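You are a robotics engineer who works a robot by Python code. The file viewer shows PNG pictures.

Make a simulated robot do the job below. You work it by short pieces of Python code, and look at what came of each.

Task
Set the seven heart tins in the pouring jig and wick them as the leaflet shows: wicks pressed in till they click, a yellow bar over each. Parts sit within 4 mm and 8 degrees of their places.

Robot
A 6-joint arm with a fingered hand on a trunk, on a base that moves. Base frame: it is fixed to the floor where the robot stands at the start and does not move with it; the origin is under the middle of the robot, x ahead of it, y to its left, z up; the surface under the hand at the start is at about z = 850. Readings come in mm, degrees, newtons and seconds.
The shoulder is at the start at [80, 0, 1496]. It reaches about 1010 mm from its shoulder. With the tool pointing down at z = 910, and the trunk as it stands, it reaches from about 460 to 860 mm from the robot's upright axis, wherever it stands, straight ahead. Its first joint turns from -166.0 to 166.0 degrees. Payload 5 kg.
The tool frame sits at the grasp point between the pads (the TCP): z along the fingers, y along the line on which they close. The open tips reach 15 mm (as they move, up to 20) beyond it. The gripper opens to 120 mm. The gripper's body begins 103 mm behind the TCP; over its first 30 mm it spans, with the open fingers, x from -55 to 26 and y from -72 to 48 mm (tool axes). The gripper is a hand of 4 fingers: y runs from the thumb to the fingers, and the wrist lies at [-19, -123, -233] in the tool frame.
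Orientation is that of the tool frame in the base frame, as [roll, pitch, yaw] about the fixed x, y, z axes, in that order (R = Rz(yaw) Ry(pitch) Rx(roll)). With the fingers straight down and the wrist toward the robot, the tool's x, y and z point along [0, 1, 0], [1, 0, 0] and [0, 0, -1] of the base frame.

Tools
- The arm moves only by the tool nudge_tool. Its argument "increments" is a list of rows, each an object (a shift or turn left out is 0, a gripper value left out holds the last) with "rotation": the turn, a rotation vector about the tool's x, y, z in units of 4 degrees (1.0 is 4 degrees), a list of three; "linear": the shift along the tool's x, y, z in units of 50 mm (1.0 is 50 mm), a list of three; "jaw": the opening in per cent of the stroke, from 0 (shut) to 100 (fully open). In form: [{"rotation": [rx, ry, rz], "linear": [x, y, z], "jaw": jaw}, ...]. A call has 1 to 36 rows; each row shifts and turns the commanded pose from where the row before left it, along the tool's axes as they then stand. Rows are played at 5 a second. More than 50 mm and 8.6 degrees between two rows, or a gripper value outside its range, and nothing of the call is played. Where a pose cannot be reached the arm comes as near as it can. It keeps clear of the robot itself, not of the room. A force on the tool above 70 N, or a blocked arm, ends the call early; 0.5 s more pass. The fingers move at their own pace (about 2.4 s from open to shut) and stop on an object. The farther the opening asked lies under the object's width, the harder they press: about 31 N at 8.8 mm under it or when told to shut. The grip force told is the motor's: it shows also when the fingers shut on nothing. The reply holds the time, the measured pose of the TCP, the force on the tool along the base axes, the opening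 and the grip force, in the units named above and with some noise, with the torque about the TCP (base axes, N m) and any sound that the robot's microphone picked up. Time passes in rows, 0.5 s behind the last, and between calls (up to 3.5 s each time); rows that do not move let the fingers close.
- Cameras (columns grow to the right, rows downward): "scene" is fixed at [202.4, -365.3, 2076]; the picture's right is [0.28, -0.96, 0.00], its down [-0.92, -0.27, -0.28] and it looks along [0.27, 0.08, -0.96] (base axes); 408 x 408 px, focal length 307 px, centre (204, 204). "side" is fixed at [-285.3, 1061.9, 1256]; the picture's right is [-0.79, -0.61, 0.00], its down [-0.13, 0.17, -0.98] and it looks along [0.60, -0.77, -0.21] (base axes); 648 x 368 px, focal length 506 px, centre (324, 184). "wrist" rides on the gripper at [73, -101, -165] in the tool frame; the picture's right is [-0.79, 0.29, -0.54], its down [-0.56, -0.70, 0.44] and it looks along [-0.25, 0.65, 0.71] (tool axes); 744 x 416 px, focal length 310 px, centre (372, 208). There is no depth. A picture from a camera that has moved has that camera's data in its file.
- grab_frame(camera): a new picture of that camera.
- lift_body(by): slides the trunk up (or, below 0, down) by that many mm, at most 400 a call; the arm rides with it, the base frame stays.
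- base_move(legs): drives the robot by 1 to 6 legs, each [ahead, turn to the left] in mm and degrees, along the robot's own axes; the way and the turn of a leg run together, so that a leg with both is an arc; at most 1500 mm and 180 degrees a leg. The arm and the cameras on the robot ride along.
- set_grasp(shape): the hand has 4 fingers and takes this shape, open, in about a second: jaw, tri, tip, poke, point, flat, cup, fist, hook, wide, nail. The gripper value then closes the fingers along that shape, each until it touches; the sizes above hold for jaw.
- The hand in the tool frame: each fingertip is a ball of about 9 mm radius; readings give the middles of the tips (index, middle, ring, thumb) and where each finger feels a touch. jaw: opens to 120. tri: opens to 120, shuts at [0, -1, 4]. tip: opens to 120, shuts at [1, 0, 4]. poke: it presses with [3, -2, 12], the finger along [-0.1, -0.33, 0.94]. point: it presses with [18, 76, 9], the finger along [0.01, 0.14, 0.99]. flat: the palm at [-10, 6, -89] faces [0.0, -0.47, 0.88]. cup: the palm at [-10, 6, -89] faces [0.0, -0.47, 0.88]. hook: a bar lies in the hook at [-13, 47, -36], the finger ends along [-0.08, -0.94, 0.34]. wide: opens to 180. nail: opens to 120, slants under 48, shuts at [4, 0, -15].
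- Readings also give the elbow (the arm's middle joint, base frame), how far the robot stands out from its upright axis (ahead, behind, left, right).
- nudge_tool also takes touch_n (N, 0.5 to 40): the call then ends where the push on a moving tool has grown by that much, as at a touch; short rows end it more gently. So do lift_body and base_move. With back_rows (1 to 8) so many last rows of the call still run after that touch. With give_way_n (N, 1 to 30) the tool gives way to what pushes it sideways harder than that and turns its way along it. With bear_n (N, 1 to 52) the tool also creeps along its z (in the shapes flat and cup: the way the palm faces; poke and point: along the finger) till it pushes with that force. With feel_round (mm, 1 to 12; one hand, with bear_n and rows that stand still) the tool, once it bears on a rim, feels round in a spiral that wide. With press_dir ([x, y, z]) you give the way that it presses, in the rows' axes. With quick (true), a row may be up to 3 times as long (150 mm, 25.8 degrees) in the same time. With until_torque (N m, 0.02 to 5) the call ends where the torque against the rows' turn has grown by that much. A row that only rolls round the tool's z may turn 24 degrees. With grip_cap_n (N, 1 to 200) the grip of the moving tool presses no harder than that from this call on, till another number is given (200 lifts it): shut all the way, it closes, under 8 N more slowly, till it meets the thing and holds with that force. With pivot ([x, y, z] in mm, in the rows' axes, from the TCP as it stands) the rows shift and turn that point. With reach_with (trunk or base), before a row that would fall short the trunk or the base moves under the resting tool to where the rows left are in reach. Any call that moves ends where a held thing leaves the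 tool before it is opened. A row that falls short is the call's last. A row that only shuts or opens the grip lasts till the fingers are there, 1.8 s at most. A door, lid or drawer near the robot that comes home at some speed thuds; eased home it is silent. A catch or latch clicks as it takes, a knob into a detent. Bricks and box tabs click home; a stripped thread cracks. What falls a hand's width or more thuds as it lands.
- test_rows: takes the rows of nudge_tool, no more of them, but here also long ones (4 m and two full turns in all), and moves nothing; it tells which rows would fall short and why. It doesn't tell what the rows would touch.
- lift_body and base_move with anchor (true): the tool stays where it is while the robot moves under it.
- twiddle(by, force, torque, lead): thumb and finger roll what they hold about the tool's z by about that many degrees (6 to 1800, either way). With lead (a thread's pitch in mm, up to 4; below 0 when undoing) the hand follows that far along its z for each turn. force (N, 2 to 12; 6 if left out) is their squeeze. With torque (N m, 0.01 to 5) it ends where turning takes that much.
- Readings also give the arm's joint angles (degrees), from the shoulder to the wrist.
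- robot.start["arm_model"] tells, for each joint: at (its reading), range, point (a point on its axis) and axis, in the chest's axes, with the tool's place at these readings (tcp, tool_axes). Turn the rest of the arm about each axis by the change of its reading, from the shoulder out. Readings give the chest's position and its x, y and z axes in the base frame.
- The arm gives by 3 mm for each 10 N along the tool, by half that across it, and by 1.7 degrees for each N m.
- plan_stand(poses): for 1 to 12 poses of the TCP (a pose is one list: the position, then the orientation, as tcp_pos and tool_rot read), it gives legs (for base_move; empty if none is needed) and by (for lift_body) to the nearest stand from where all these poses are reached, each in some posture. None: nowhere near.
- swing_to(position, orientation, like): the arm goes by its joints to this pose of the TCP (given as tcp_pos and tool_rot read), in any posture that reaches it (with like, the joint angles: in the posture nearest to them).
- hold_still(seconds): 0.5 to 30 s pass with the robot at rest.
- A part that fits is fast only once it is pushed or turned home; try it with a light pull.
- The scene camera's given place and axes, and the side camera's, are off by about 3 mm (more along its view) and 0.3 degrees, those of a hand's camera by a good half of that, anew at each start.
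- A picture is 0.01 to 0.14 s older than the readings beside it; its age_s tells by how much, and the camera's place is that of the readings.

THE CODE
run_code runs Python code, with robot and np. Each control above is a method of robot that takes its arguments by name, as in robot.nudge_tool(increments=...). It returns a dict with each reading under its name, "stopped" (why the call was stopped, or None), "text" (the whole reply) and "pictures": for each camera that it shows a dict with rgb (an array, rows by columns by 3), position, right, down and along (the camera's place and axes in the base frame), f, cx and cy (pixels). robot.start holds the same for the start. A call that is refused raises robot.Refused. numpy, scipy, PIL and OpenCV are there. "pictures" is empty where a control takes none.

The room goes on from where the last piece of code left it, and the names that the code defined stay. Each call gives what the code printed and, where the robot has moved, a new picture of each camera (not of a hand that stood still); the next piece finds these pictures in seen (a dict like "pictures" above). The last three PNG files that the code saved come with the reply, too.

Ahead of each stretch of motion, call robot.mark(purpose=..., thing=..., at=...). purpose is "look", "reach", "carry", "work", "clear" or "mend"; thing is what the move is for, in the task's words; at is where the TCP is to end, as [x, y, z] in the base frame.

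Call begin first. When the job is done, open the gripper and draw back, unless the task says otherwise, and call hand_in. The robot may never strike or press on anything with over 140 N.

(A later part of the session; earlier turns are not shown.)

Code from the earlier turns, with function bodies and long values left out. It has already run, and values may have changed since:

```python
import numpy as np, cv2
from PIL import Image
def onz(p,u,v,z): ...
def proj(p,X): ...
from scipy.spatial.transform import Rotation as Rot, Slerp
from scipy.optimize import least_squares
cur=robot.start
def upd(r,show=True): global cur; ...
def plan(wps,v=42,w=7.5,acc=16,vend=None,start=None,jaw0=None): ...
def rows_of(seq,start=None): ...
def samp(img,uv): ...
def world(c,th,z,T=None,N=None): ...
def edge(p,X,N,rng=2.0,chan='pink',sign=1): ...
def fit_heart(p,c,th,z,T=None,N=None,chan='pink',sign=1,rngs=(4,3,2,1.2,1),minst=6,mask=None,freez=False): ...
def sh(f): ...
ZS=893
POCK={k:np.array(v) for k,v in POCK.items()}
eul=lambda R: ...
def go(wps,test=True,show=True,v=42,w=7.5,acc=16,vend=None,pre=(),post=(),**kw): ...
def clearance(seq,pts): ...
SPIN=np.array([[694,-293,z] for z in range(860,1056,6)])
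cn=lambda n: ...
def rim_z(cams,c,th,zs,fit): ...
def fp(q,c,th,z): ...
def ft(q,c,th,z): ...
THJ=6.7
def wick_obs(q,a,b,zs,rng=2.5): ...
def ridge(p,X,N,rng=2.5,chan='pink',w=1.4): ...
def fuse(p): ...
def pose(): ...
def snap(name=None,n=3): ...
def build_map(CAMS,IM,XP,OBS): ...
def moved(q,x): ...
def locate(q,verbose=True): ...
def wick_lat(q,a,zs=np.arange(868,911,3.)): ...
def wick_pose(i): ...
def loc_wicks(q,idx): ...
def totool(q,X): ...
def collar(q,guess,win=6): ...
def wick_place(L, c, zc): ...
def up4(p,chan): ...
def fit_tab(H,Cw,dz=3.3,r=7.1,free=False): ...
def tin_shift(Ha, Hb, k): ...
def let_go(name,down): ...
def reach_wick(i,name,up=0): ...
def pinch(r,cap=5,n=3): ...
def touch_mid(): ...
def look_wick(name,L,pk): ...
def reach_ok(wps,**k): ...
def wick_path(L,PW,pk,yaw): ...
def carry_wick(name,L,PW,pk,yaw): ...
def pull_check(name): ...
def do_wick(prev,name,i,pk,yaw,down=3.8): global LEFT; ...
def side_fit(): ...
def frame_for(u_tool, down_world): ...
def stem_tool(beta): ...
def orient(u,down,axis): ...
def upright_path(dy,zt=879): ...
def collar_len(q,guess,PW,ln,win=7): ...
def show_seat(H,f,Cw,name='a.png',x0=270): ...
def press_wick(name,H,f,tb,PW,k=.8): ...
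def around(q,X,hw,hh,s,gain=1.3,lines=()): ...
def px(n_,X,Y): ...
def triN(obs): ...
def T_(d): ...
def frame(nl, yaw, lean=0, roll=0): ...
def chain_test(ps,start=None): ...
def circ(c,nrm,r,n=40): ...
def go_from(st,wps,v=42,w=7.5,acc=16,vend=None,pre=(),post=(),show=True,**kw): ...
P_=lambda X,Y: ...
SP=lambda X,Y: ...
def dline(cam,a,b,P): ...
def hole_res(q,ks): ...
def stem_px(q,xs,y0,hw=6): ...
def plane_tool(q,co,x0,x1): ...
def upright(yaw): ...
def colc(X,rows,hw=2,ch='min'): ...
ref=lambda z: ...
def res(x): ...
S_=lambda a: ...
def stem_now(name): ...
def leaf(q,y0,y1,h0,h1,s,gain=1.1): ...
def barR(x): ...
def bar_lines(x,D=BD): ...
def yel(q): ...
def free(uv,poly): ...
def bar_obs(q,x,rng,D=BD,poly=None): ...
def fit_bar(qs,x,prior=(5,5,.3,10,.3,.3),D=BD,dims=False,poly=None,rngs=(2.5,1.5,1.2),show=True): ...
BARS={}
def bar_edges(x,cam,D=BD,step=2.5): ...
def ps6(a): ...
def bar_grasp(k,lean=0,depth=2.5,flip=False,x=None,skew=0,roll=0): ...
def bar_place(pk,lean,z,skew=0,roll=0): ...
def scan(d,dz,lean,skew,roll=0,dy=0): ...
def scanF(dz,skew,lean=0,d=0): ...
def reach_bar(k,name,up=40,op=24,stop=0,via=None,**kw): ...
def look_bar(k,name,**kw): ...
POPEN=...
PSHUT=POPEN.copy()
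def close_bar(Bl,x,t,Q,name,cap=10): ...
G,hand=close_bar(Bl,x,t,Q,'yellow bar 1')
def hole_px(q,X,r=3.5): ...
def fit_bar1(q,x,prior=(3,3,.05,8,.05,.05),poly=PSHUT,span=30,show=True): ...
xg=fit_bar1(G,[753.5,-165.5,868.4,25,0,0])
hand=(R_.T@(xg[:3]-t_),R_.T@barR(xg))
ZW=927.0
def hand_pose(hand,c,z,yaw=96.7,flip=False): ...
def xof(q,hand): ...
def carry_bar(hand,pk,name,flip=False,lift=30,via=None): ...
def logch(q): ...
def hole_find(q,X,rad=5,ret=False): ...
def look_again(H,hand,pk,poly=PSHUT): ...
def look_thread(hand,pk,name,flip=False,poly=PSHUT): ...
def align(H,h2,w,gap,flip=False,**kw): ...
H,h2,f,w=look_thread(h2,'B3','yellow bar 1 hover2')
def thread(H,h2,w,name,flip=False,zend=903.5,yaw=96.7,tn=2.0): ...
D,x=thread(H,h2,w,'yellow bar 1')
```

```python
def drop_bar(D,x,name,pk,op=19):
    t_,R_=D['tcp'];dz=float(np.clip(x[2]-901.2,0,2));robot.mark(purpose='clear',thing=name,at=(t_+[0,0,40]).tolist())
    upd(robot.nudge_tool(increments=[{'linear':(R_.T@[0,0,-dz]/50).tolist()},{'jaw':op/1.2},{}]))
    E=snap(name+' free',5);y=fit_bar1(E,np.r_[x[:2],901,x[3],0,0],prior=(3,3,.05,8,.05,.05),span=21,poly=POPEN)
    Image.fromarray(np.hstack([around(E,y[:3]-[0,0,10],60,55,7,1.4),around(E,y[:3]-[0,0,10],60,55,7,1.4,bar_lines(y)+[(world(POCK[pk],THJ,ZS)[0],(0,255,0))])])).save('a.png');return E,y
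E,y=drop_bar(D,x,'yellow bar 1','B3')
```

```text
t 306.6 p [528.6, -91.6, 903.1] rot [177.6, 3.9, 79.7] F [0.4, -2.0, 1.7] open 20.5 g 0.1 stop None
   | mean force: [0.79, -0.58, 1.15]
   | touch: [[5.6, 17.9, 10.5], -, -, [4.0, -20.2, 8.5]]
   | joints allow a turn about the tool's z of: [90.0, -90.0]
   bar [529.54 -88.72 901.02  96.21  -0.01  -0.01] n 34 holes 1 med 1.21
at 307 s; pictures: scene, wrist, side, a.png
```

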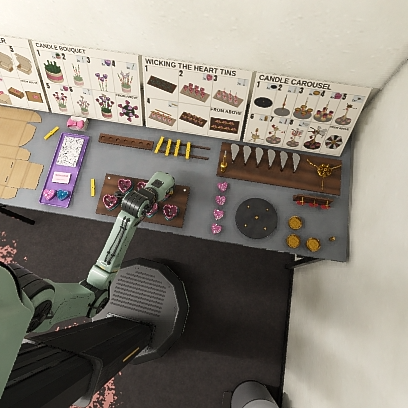

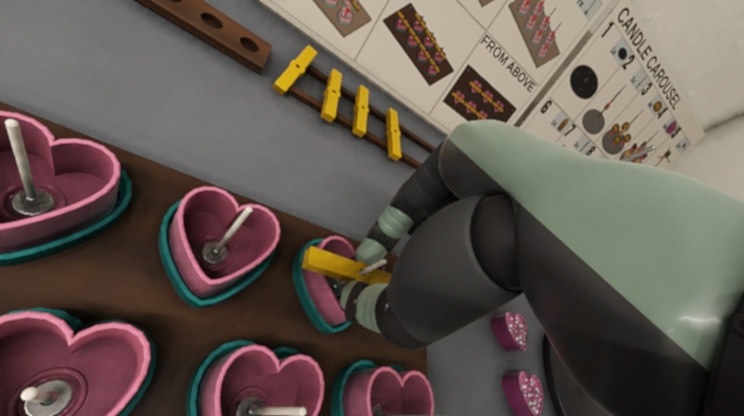

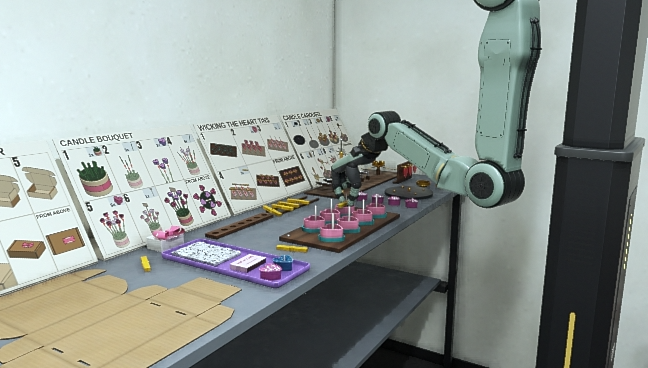

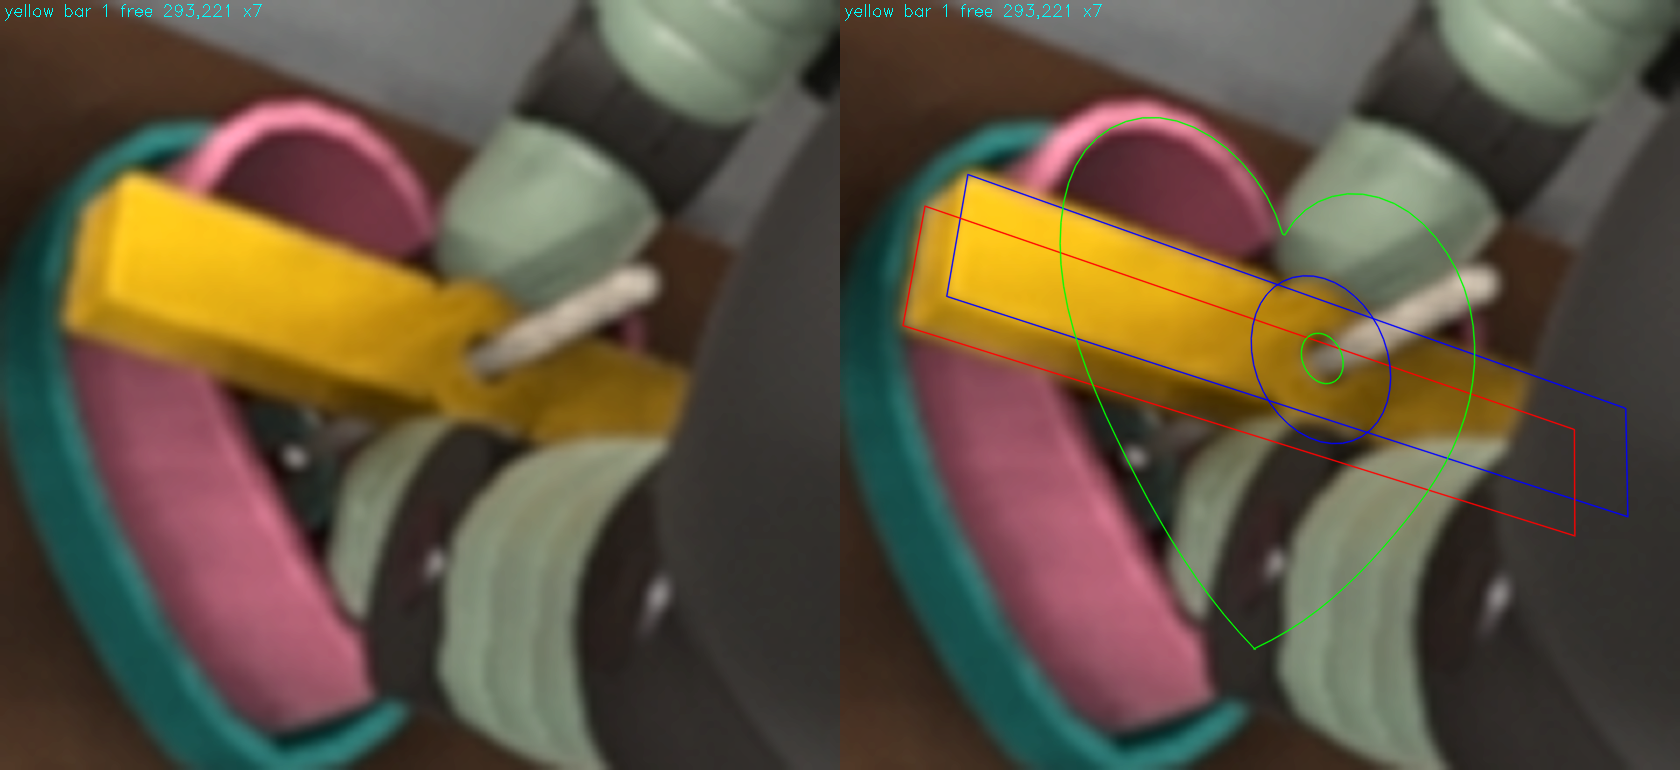

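```python
t_,R_=E['tcp'];go_from(E['tcp'],[(t_+[0,0,16],R_,0)],v=8,acc=5)
E2=snap('bar1 up',5);y=fit_bar1(E2,y,prior=(3,3,.05,8,.05,.05),span=9,poly=POPEN)
Image.fromarray(np.hstack([around(E2,y[:3]-[0,0,10],60,55,7,1.4),around(E2,y[:3]-[0,0,10],60,55,7,1.4,bar_lines(y)+[(world(POCK['B3'],THJ,ZS)[0],(0,255,0))])])).save('a.png')
```

```text
t 308.0 p [527.2, -90.3, 917.5] rot [177.6, 3.8, 79.8] F [0.4, 0.0, -0.4] open 19.6 g 0.0 stop None
   | joints allow a turn about the tool's z of: [80.0, -90.0]
   rows 4
   bar [530.86 -87.01 901.02 103.05  -0.01  -0.01] n 21 holes 1 med 1.03
at 308 s; pictures: scene, wrist, side, a.png
```

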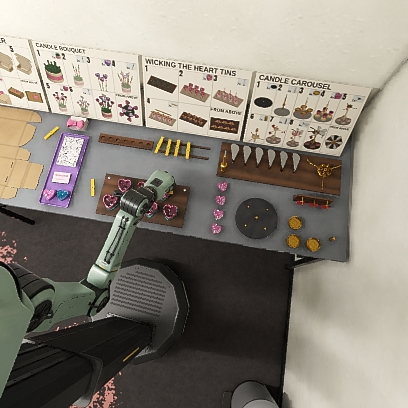

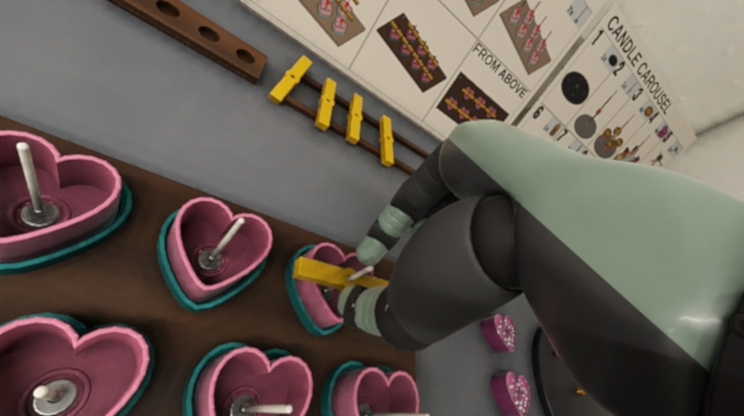

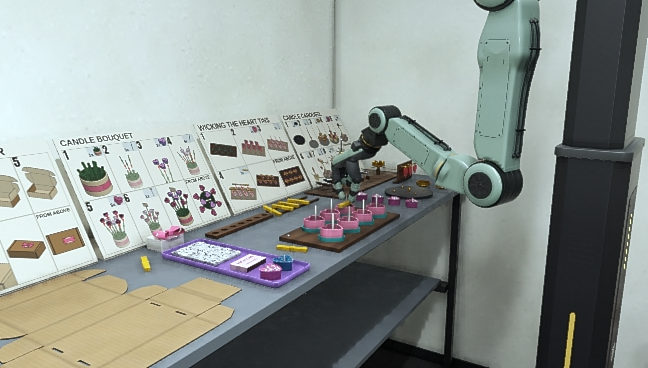

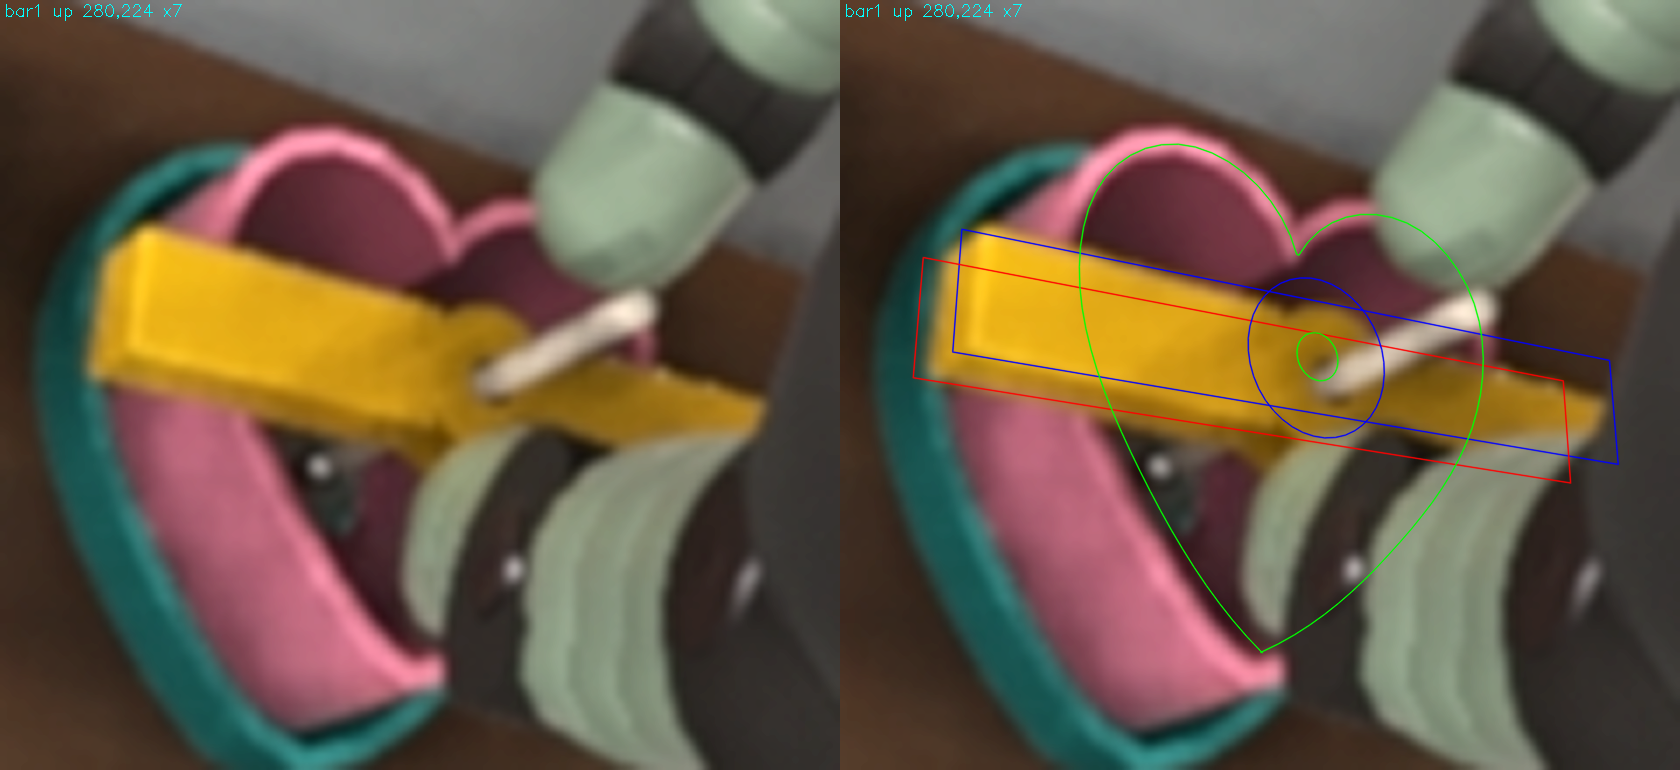

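```python
_hole_px=hole_px
def fit_placed(q,pk,poly=POPEN,show=True):
    global hole_px
    hole_px=lambda *a:(None,0)
    try:
        best=[]
        for dy in np.arange(-24,24.1,1.5):
            y=np.r_[POCK[pk],901,96.7+dy,0,0];P,T,O=bar_edges(y,None);Rb=barR(y);X=P@Rb.T+y[:3];N=O@Rb.T;uv=proj(q,X);ok=free(uv,poly)&(uv[:,0]>3)&(uv[:,0]<740)&(uv[:,1]>3)&(uv[:,1]<412);U=up4(yel(q),'ych')
            best.append((((samp(U,proj(q,X-2*N)*4)-samp(U,proj(q,X+2*N)*4))*ok).sum(),dy))
        return fit_bar([q],np.r_[POCK[pk],901,96.7+max(best)[1],0,0],prior=(1.5,1.5,.05,8,.05,.05),poly=poly,rngs=(2,1.2,1.),show=show)
    finally: hole_px=_hole_px
y=fit_placed(E2,'B3')
for pk in ('F4','F3'): print(pk,[s for s in (-15,-10,-5,0,5,10,15) if 'every row' in chain_test([bar_place(pk,4,z,s) for z in (955,897)])],[s for s in (-15,-10,-5,0,5,10,15) if 'every row' in chain_test([bar_place(pk,0,z,s) for z in (955,897)])])
def look_bar(k,name,**kw):
    B=snap(name,4);Bl=locate(B,False);x=fit_bar1(Bl,BARS[k],prior=(3,3,.05,5,.05,.05),poly=POPEN,span=4.5);t,Q=bar_grasp(k,x=x,**kw);t_,R_=Bl['tcp']
    print('   to go (tool)',(R_.T@(t-t_)).round(1),'turn',np.degrees(Rot.from_matrix(R_.T@Q).as_rotvec()).round(1))
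    Image.fromarray(np.hstack([around(Bl,x[:3],70,55,6,1.4),around(Bl,x[:3],70,55,6,1.4,bar_lines(x))])).save('a.png');return Bl,x,t,Q
def close_bar(Bl,x,t,Q,name,cap=7):
    t_,R_=Bl['tcp'];d=R_.T@(t-t_);rv=np.degrees(Rot.from_matrix(R_.T@Q).as_rotvec());n=int(np.ceil(max(np.linalg.norm(d)/5,np.linalg.norm(rv)/3)))
    rows=[{'linear':(d/50/n).tolist(),'rotation':(rv/4/n).tolist()} for _ in range(n)] if np.linalg.norm(d)>1.2 or np.linalg.norm(rv)>3 else []
    upd(robot.nudge_tool(increments=rows+([{}] if rows else [])+[{'jaw':0},{},{}],grip_cap_n=cap));print('   tips',cur['fingertips'][0],cur['fingertips'][3])
    G=snap(name+' grip',5);Gl=locate(G,False);xg=fit_bar1(Gl,x)
    t_,R_=Gl['tcp'];hand=(R_.T@(xg[:3]-t_),R_.T@barR(xg));print('   hole in tool',hand[0].round(2),'axes',eul(hand[1]))
    Image.fromarray(np.hstack([around(Gl,xg[:3],70,55,6,1.4),around(Gl,xg[:3],70,55,6,1.4,bar_lines(xg))])).save('b.png');return Gl,hand
Bl,x,t,Q=reach_bar(4,'yellow bar 2',up=32,op=23,lean=0,skew=20)
if np.linalg.norm(t-Bl['tcp'][0])<4: G,hand=close_bar(Bl,x,t,Q,'yellow bar 2')
```

```text
bar [528.55 -86.22 901.    99.2    0.    -0.01] n 35 holes 0 med 0.9 
F4 [-15, -10, -5, 0, 5, 10, 15] [-15, -10, -5, 0, 5, 10, 15]
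F3 [10, 15] [5, 10, 15]
   spindle 97.8
t 311.0 p [744.5, -125.6, 871.3] rot [176.9, -0.1, 26.0] F [0.0, -0.8, -0.7] open 22.4 g 0.1 stop None
   | joints allow a turn about the tool's z of: [30.0, -130.0]
   rows 13 err [1.7 0.2 0.9]
   bar [ 742.66 -124.59  868.4    11.33    0.     -0.01] n 27 holes 1 med 0.8 
   to go (tool) [-1.7 -0.3  1.1] turn [ 0.3  0.2 -2. ]
t 313.0 p [743.5, -125.7, 868.5] rot [177.4, -0.3, 28.1] F [-0.4, -1.1, -0.3] open 11.0 g 3.1 stop None
   | mean force: [0.3, 0.23, 0.37]
   | touch: [[1.9, 5.5, 4.8], -, -, [0.9, -7.8, 3.9]]
   | joints allow a turn about the tool's z of: [40.0, -130.0]
   tips [2.2, 12.8, 4.8] [-0.3, -15.8, 3.5]
   bar [ 742.3  -124.96  868.4    14.32    0.     -0.02] n 25 holes 1 med 0.58 
   hole in tool [ 0.78 -1.09  1.63] axes [-177.6   -0.9   13.8]
at 313 s; pictures: scene, wrist, side, a.png, b.png
```

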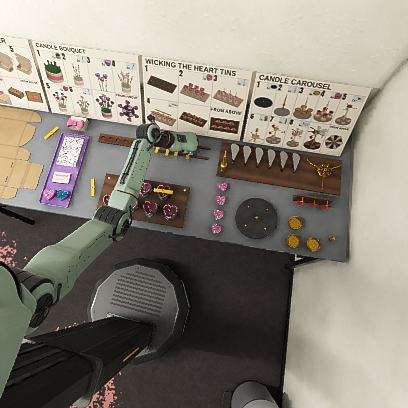

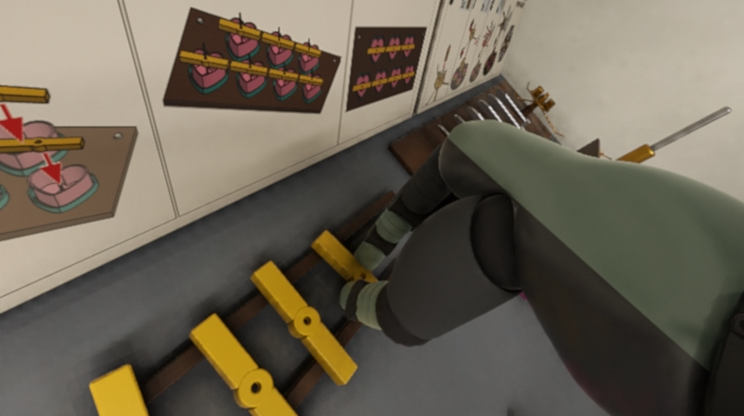

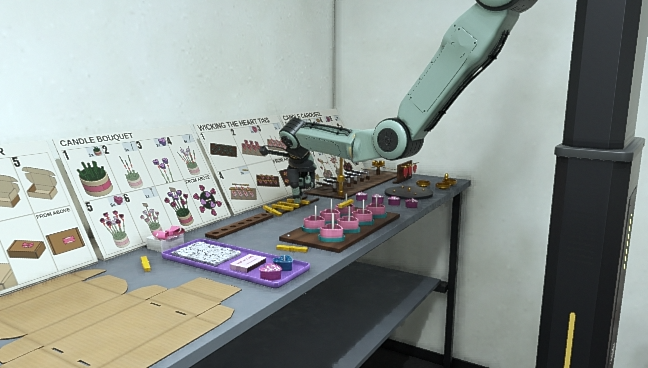

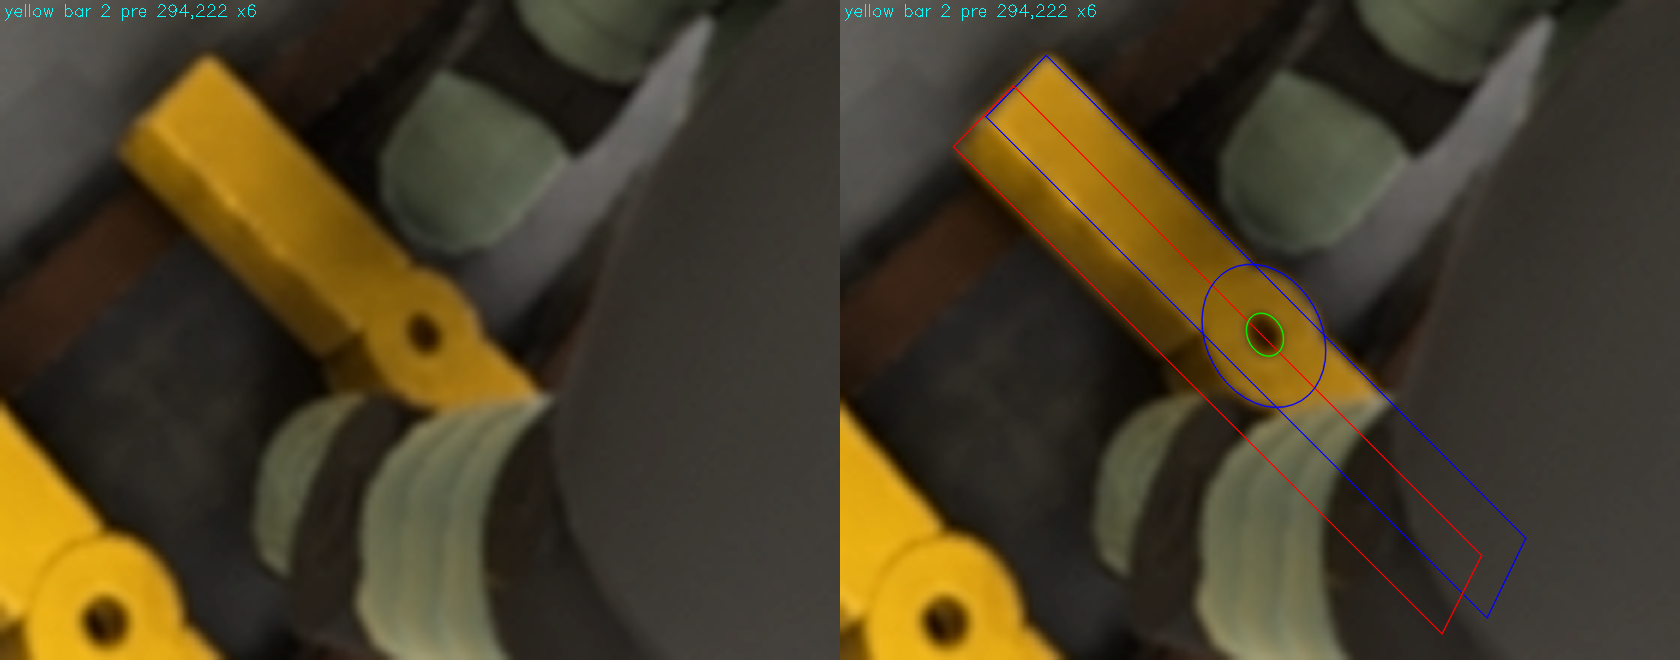

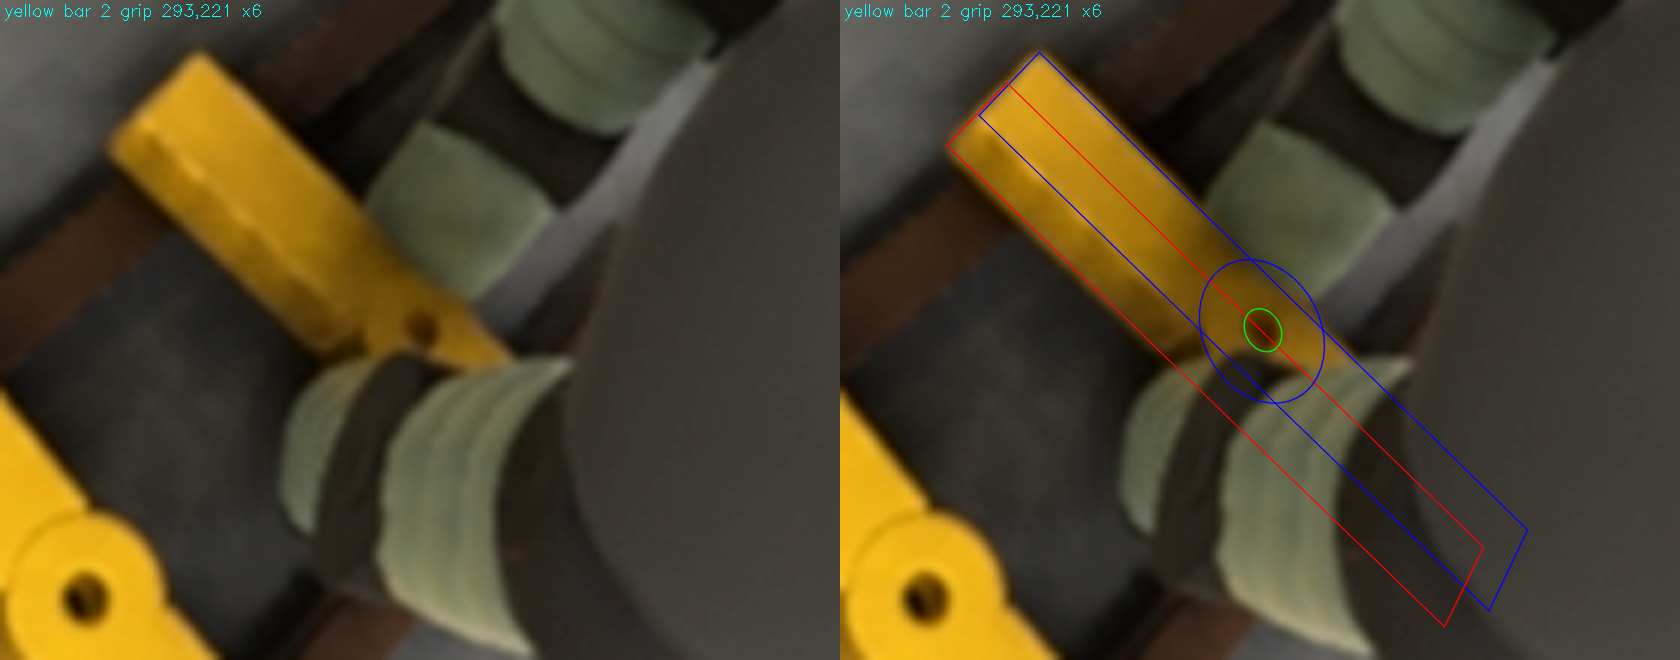

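```python
H,h2,f,w=carry_bar(hand,'F3','yellow bar 2')
```

```text
t 317.3 p [448.6, -58.6, 941.2] rot [177.6, -0.3, 110.5] F [-0.3, 0.8, -0.4] open 11.3 g 3.4 stop None
   | touch: [[1.6, 6.5, 4.2], -, -, [1.6, -7.8, 4.1]]
   | joints allow a turn about the tool's z of: [100.0, -40.0]
   rows 20 err [-1.4 -1.5  0.3]
   bar [447.06 -57.61 940.32  95.24  -0.14   0.15] n 28 holes 1 med 0.53 
   hole r 2.03 n 21 score 47.6
   hole in tool [ 1.42 -0.79  1.64] [-177.6   -1.    15.2]
   tin c [447.25 -57.24] th 3.97 z 893.0 n 40 rms 0.17 | stem lat -0.6 [-0.5, -0.5, -0.6, -0.8, -0.8, -0.7, -0.6, -0.5, -0.4, -0.5, -0.6, -0.6, -0.6, -0.7, -0.7, -0.6, -0.6, -0.5, -0.5] dir [-0.22 -0.97] | collar lat/along -0.66 -0.08 54
   hole - wick [-0.33 -0.97] gap 5.3 bar yaw 95.2 tilt [-0.1  0.2]
at 317 s; pictures: scene, wrist, side, a.png
```

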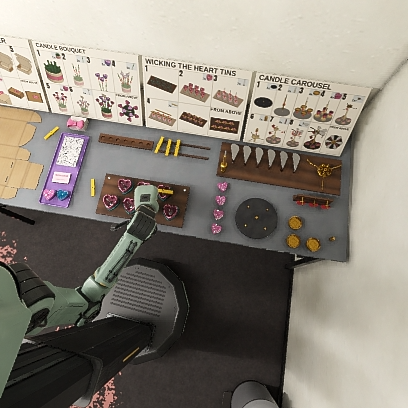

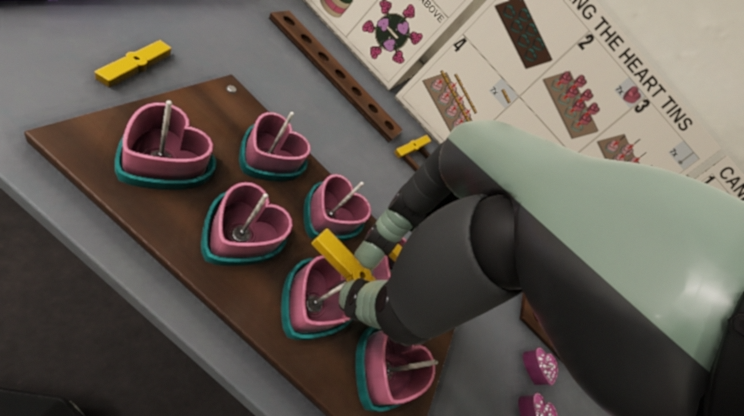

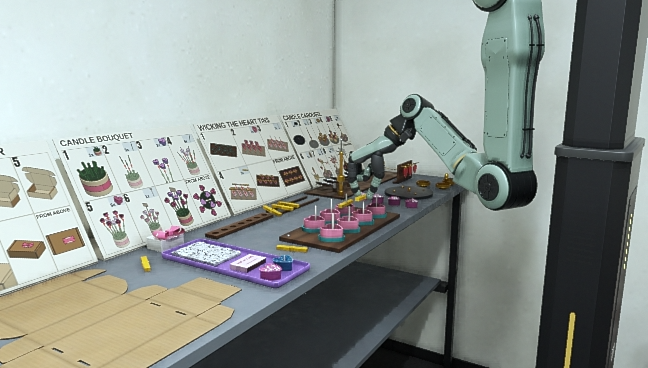

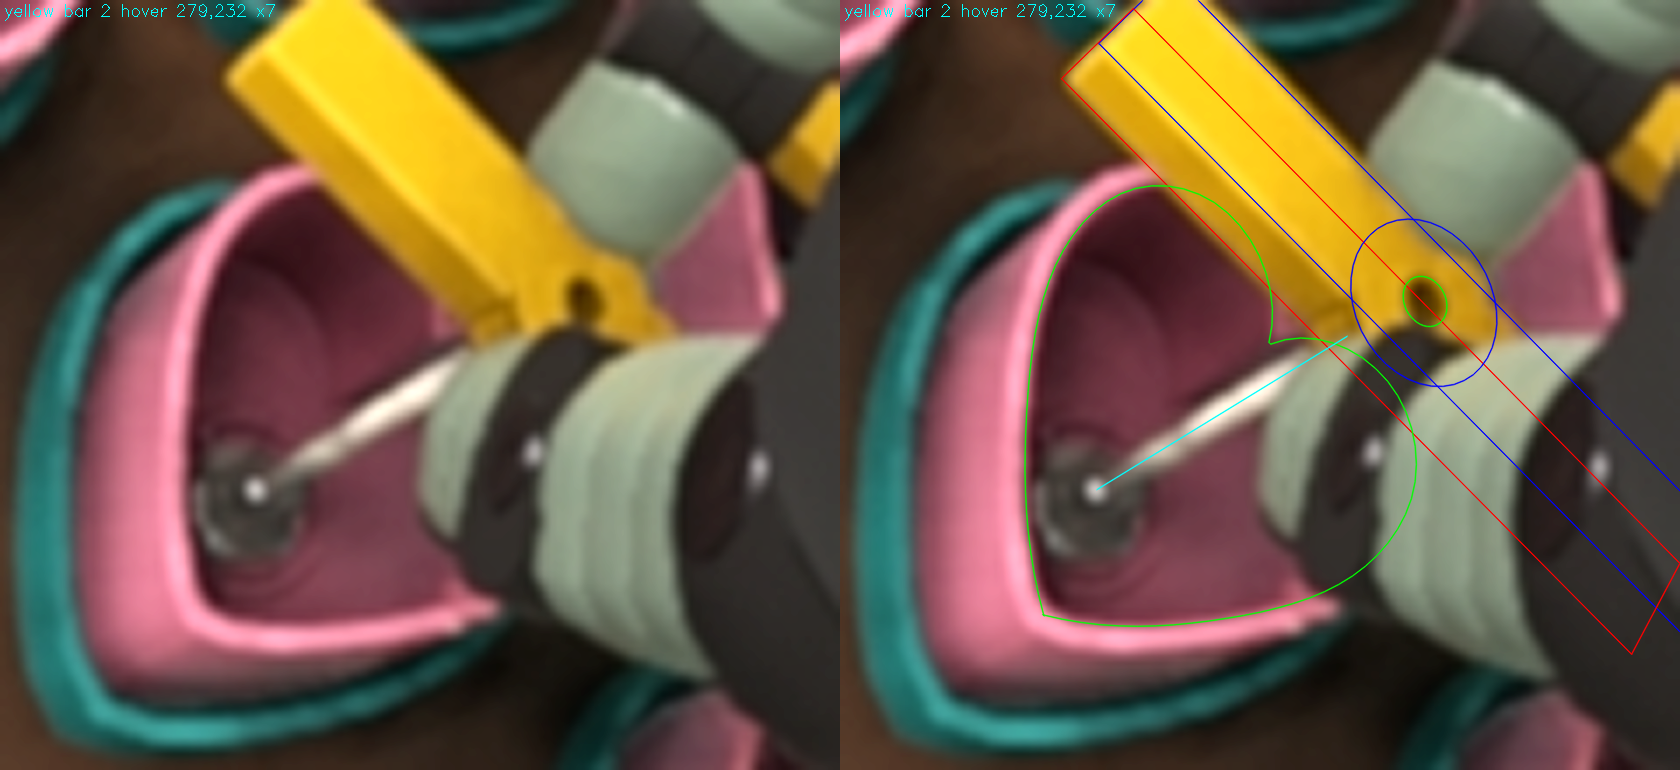

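```python
D,x=thread(H,h2,w,'yellow bar 2',yaw=96.0,zend=902.8)
```

```text
t 320.3 p [449.7, -56.4, 906.1] rot [177.1, -0.6, 111.2] F [0.0, 0.1, 0.3] open 11.4 g 3.1 stop None
   | touch: [[0.4, 7.9, 5.8], -, -, [1.1, -7.4, 4.2]]
   | joints allow a turn about the tool's z of: [10.0, -50.0]
   bar [448.63 -53.25 904.54  96.86   0.46  -0.25] n 22 holes 1 med 1.01 
   rows 14 bar bottom z 896.5
at 320 s; pictures: scene, wrist, side, a.png
```

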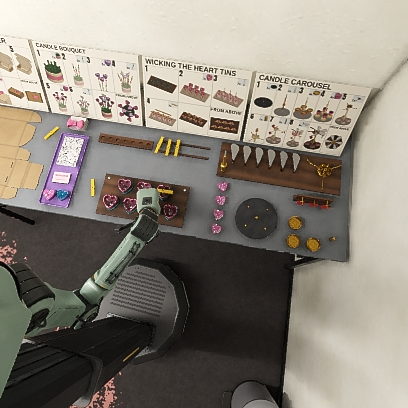

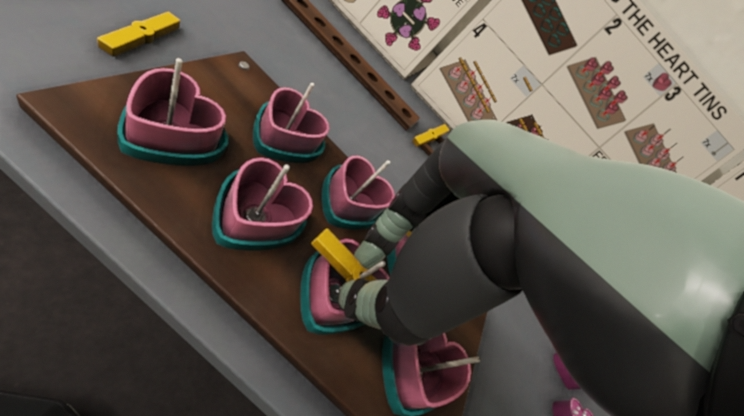

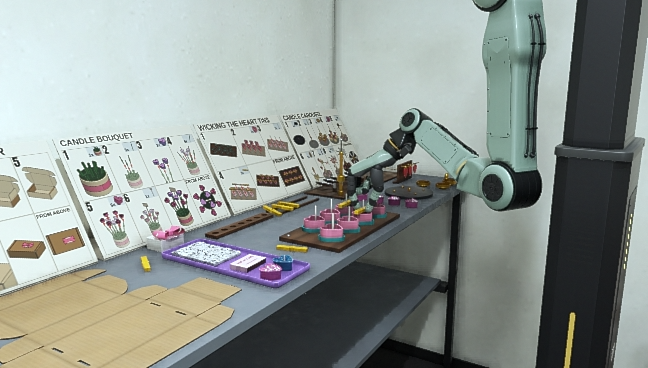

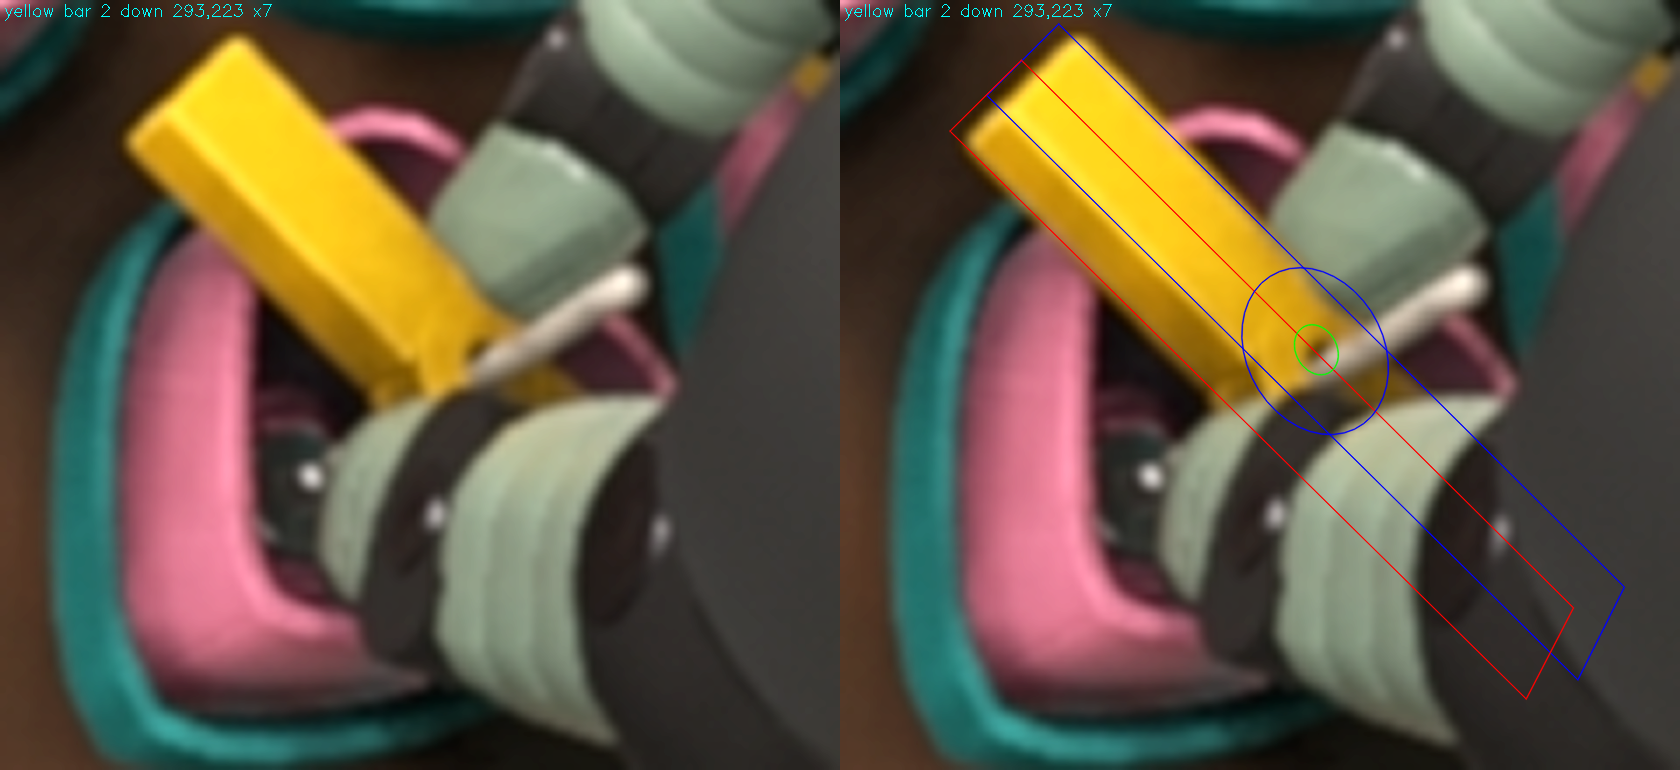

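```python
def drop_bar(D,h2,name,pk,op=19,most=1.2):
    t_,R_=D['tcp'];dz=float(np.clip(xof(D,h2)[2]-901.5,0,most));robot.mark(purpose='clear',thing=name,at=(t_+[0,0,40]).tolist())
    upd(robot.nudge_tool(increments=[{'linear':(R_.T@[0,0,-dz]/50).tolist()},{'jaw':op/1.2},{}]))
    E=snap(name+' free',5);y=fit_placed(E,pk)
    Image.fromarray(np.hstack([around(E,y[:3]-[0,0,10],60,55,7,1.4),around(E,y[:3]-[0,0,10],60,55,7,1.4,bar_lines(y)+[(world(POCK[pk],THJ,ZS)[0],(0,255,0))])])).save('b.png');return E,y
E,y=drop_bar(D,h2,'yellow bar 2','F3')
```

```text
t 322.0 p [450.2, -56.7, 906.0] rot [176.9, -0.6, 111.3] F [1.2, 0.9, 3.8] open 20.2 g 0.0 stop None
   | mean force: [0.71, 1.31, 3.17]
   | touch: [[-2.2, 18.2, 15.4], -, -, [-5.6, -20.8, 12.0]]
   | joints allow a turn about the tool's z of: [10.0, -50.0]
   bar [449.6  -55.88 901.    91.11   0.    -0.  ] n 29 holes 0 med 0.69
at 322 s; pictures: scene, wrist, side, b.png
```

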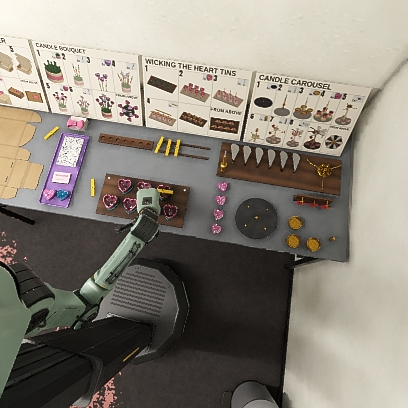

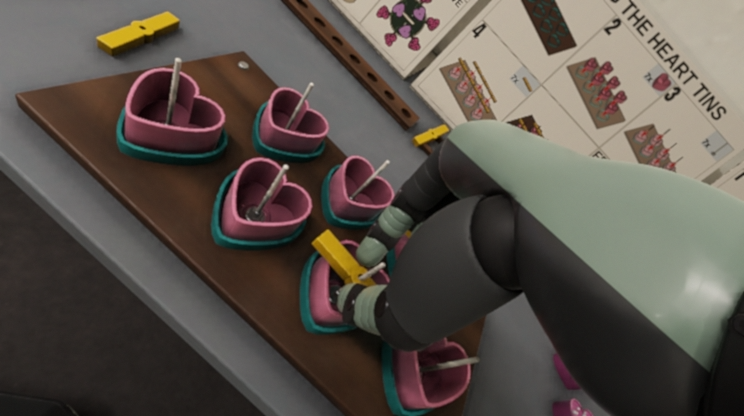

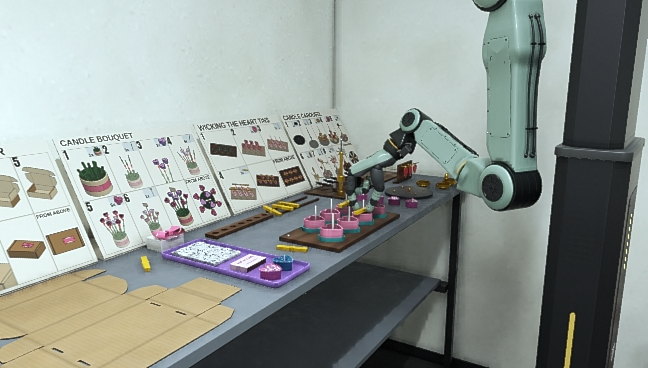

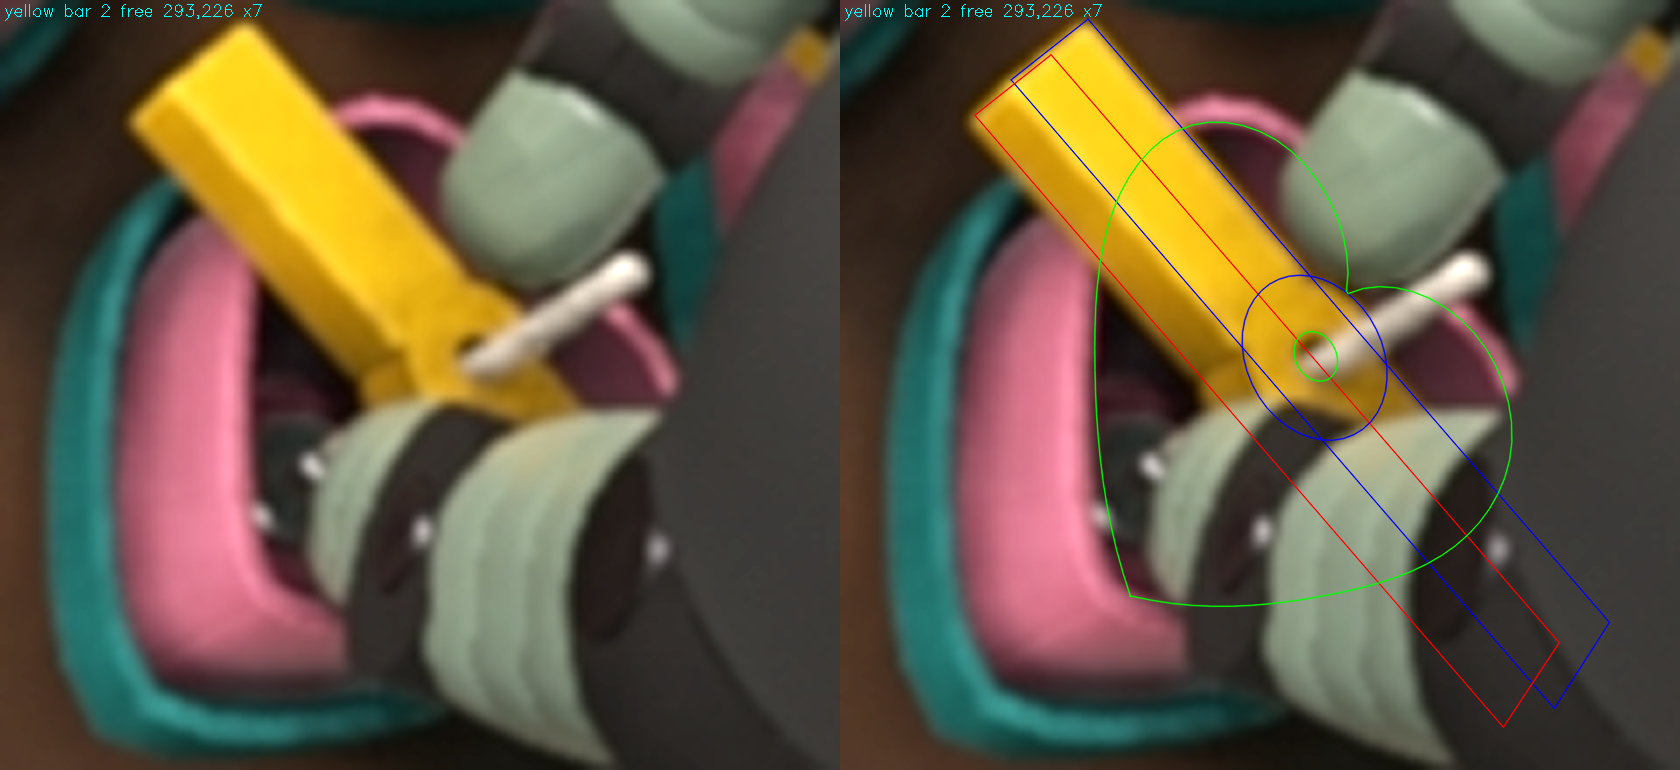

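```python
def reach_bar(k,name,up=46,op=23,stop=0,via=None,**kw):
    t,Q=bar_grasp(k,**kw);p,R=pose();robot.mark(purpose='reach',thing=name,at=t.tolist())
    S_=Slerp([0,1],Rot.from_matrix([R,Q]));Qm=S_(.93).as_matrix();zt=952
    if via is None: via=[(np.r_[575,p[1]+(t[1]-p[1])*(575-p[0])/(t[0]-p[0]),zt],S_(.4).as_matrix(),30,op)] if p[0]<480 else []
    wps=[(p+[0,0,20],R,0),(np.r_[p[:2],zt],R,10,op)]+via+[(t+[-4,0,max(50,stop+25)],Qm,22,op),(t+[0,0,stop],Q,0,op)]
    print('   spindle',clearance(plan(wps),SPIN)[0]);go(wps,v=42,acc=10,vend=6)
    return look_bar(k,name+' pre',**kw)
Bl,x,t,Q=reach_bar(3,'yellow bar 3',op=21.5,stop=13,skew=16)
```

```text
spindle 144.9
t 326.3 p [738.5, -76.3, 878.6] rot [176.8, 0.1, 18.9] F [-0.8, 0.2, 0.3] open 19.3 g 0.1 stop None
   | joints allow a turn about the tool's z of: [30.0, -150.0]
   rows 19 err [-2.9  0.7 -3.5]
   bar [741.95 -76.24 868.4    7.39   0.    -0.01] n 30 holes 1 med 0.87 
   to go (tool) [3.  1.7 9.6] turn [ 0.5  0.3 -1.3]
at 326 s; pictures: scene, wrist, side, a.png
```

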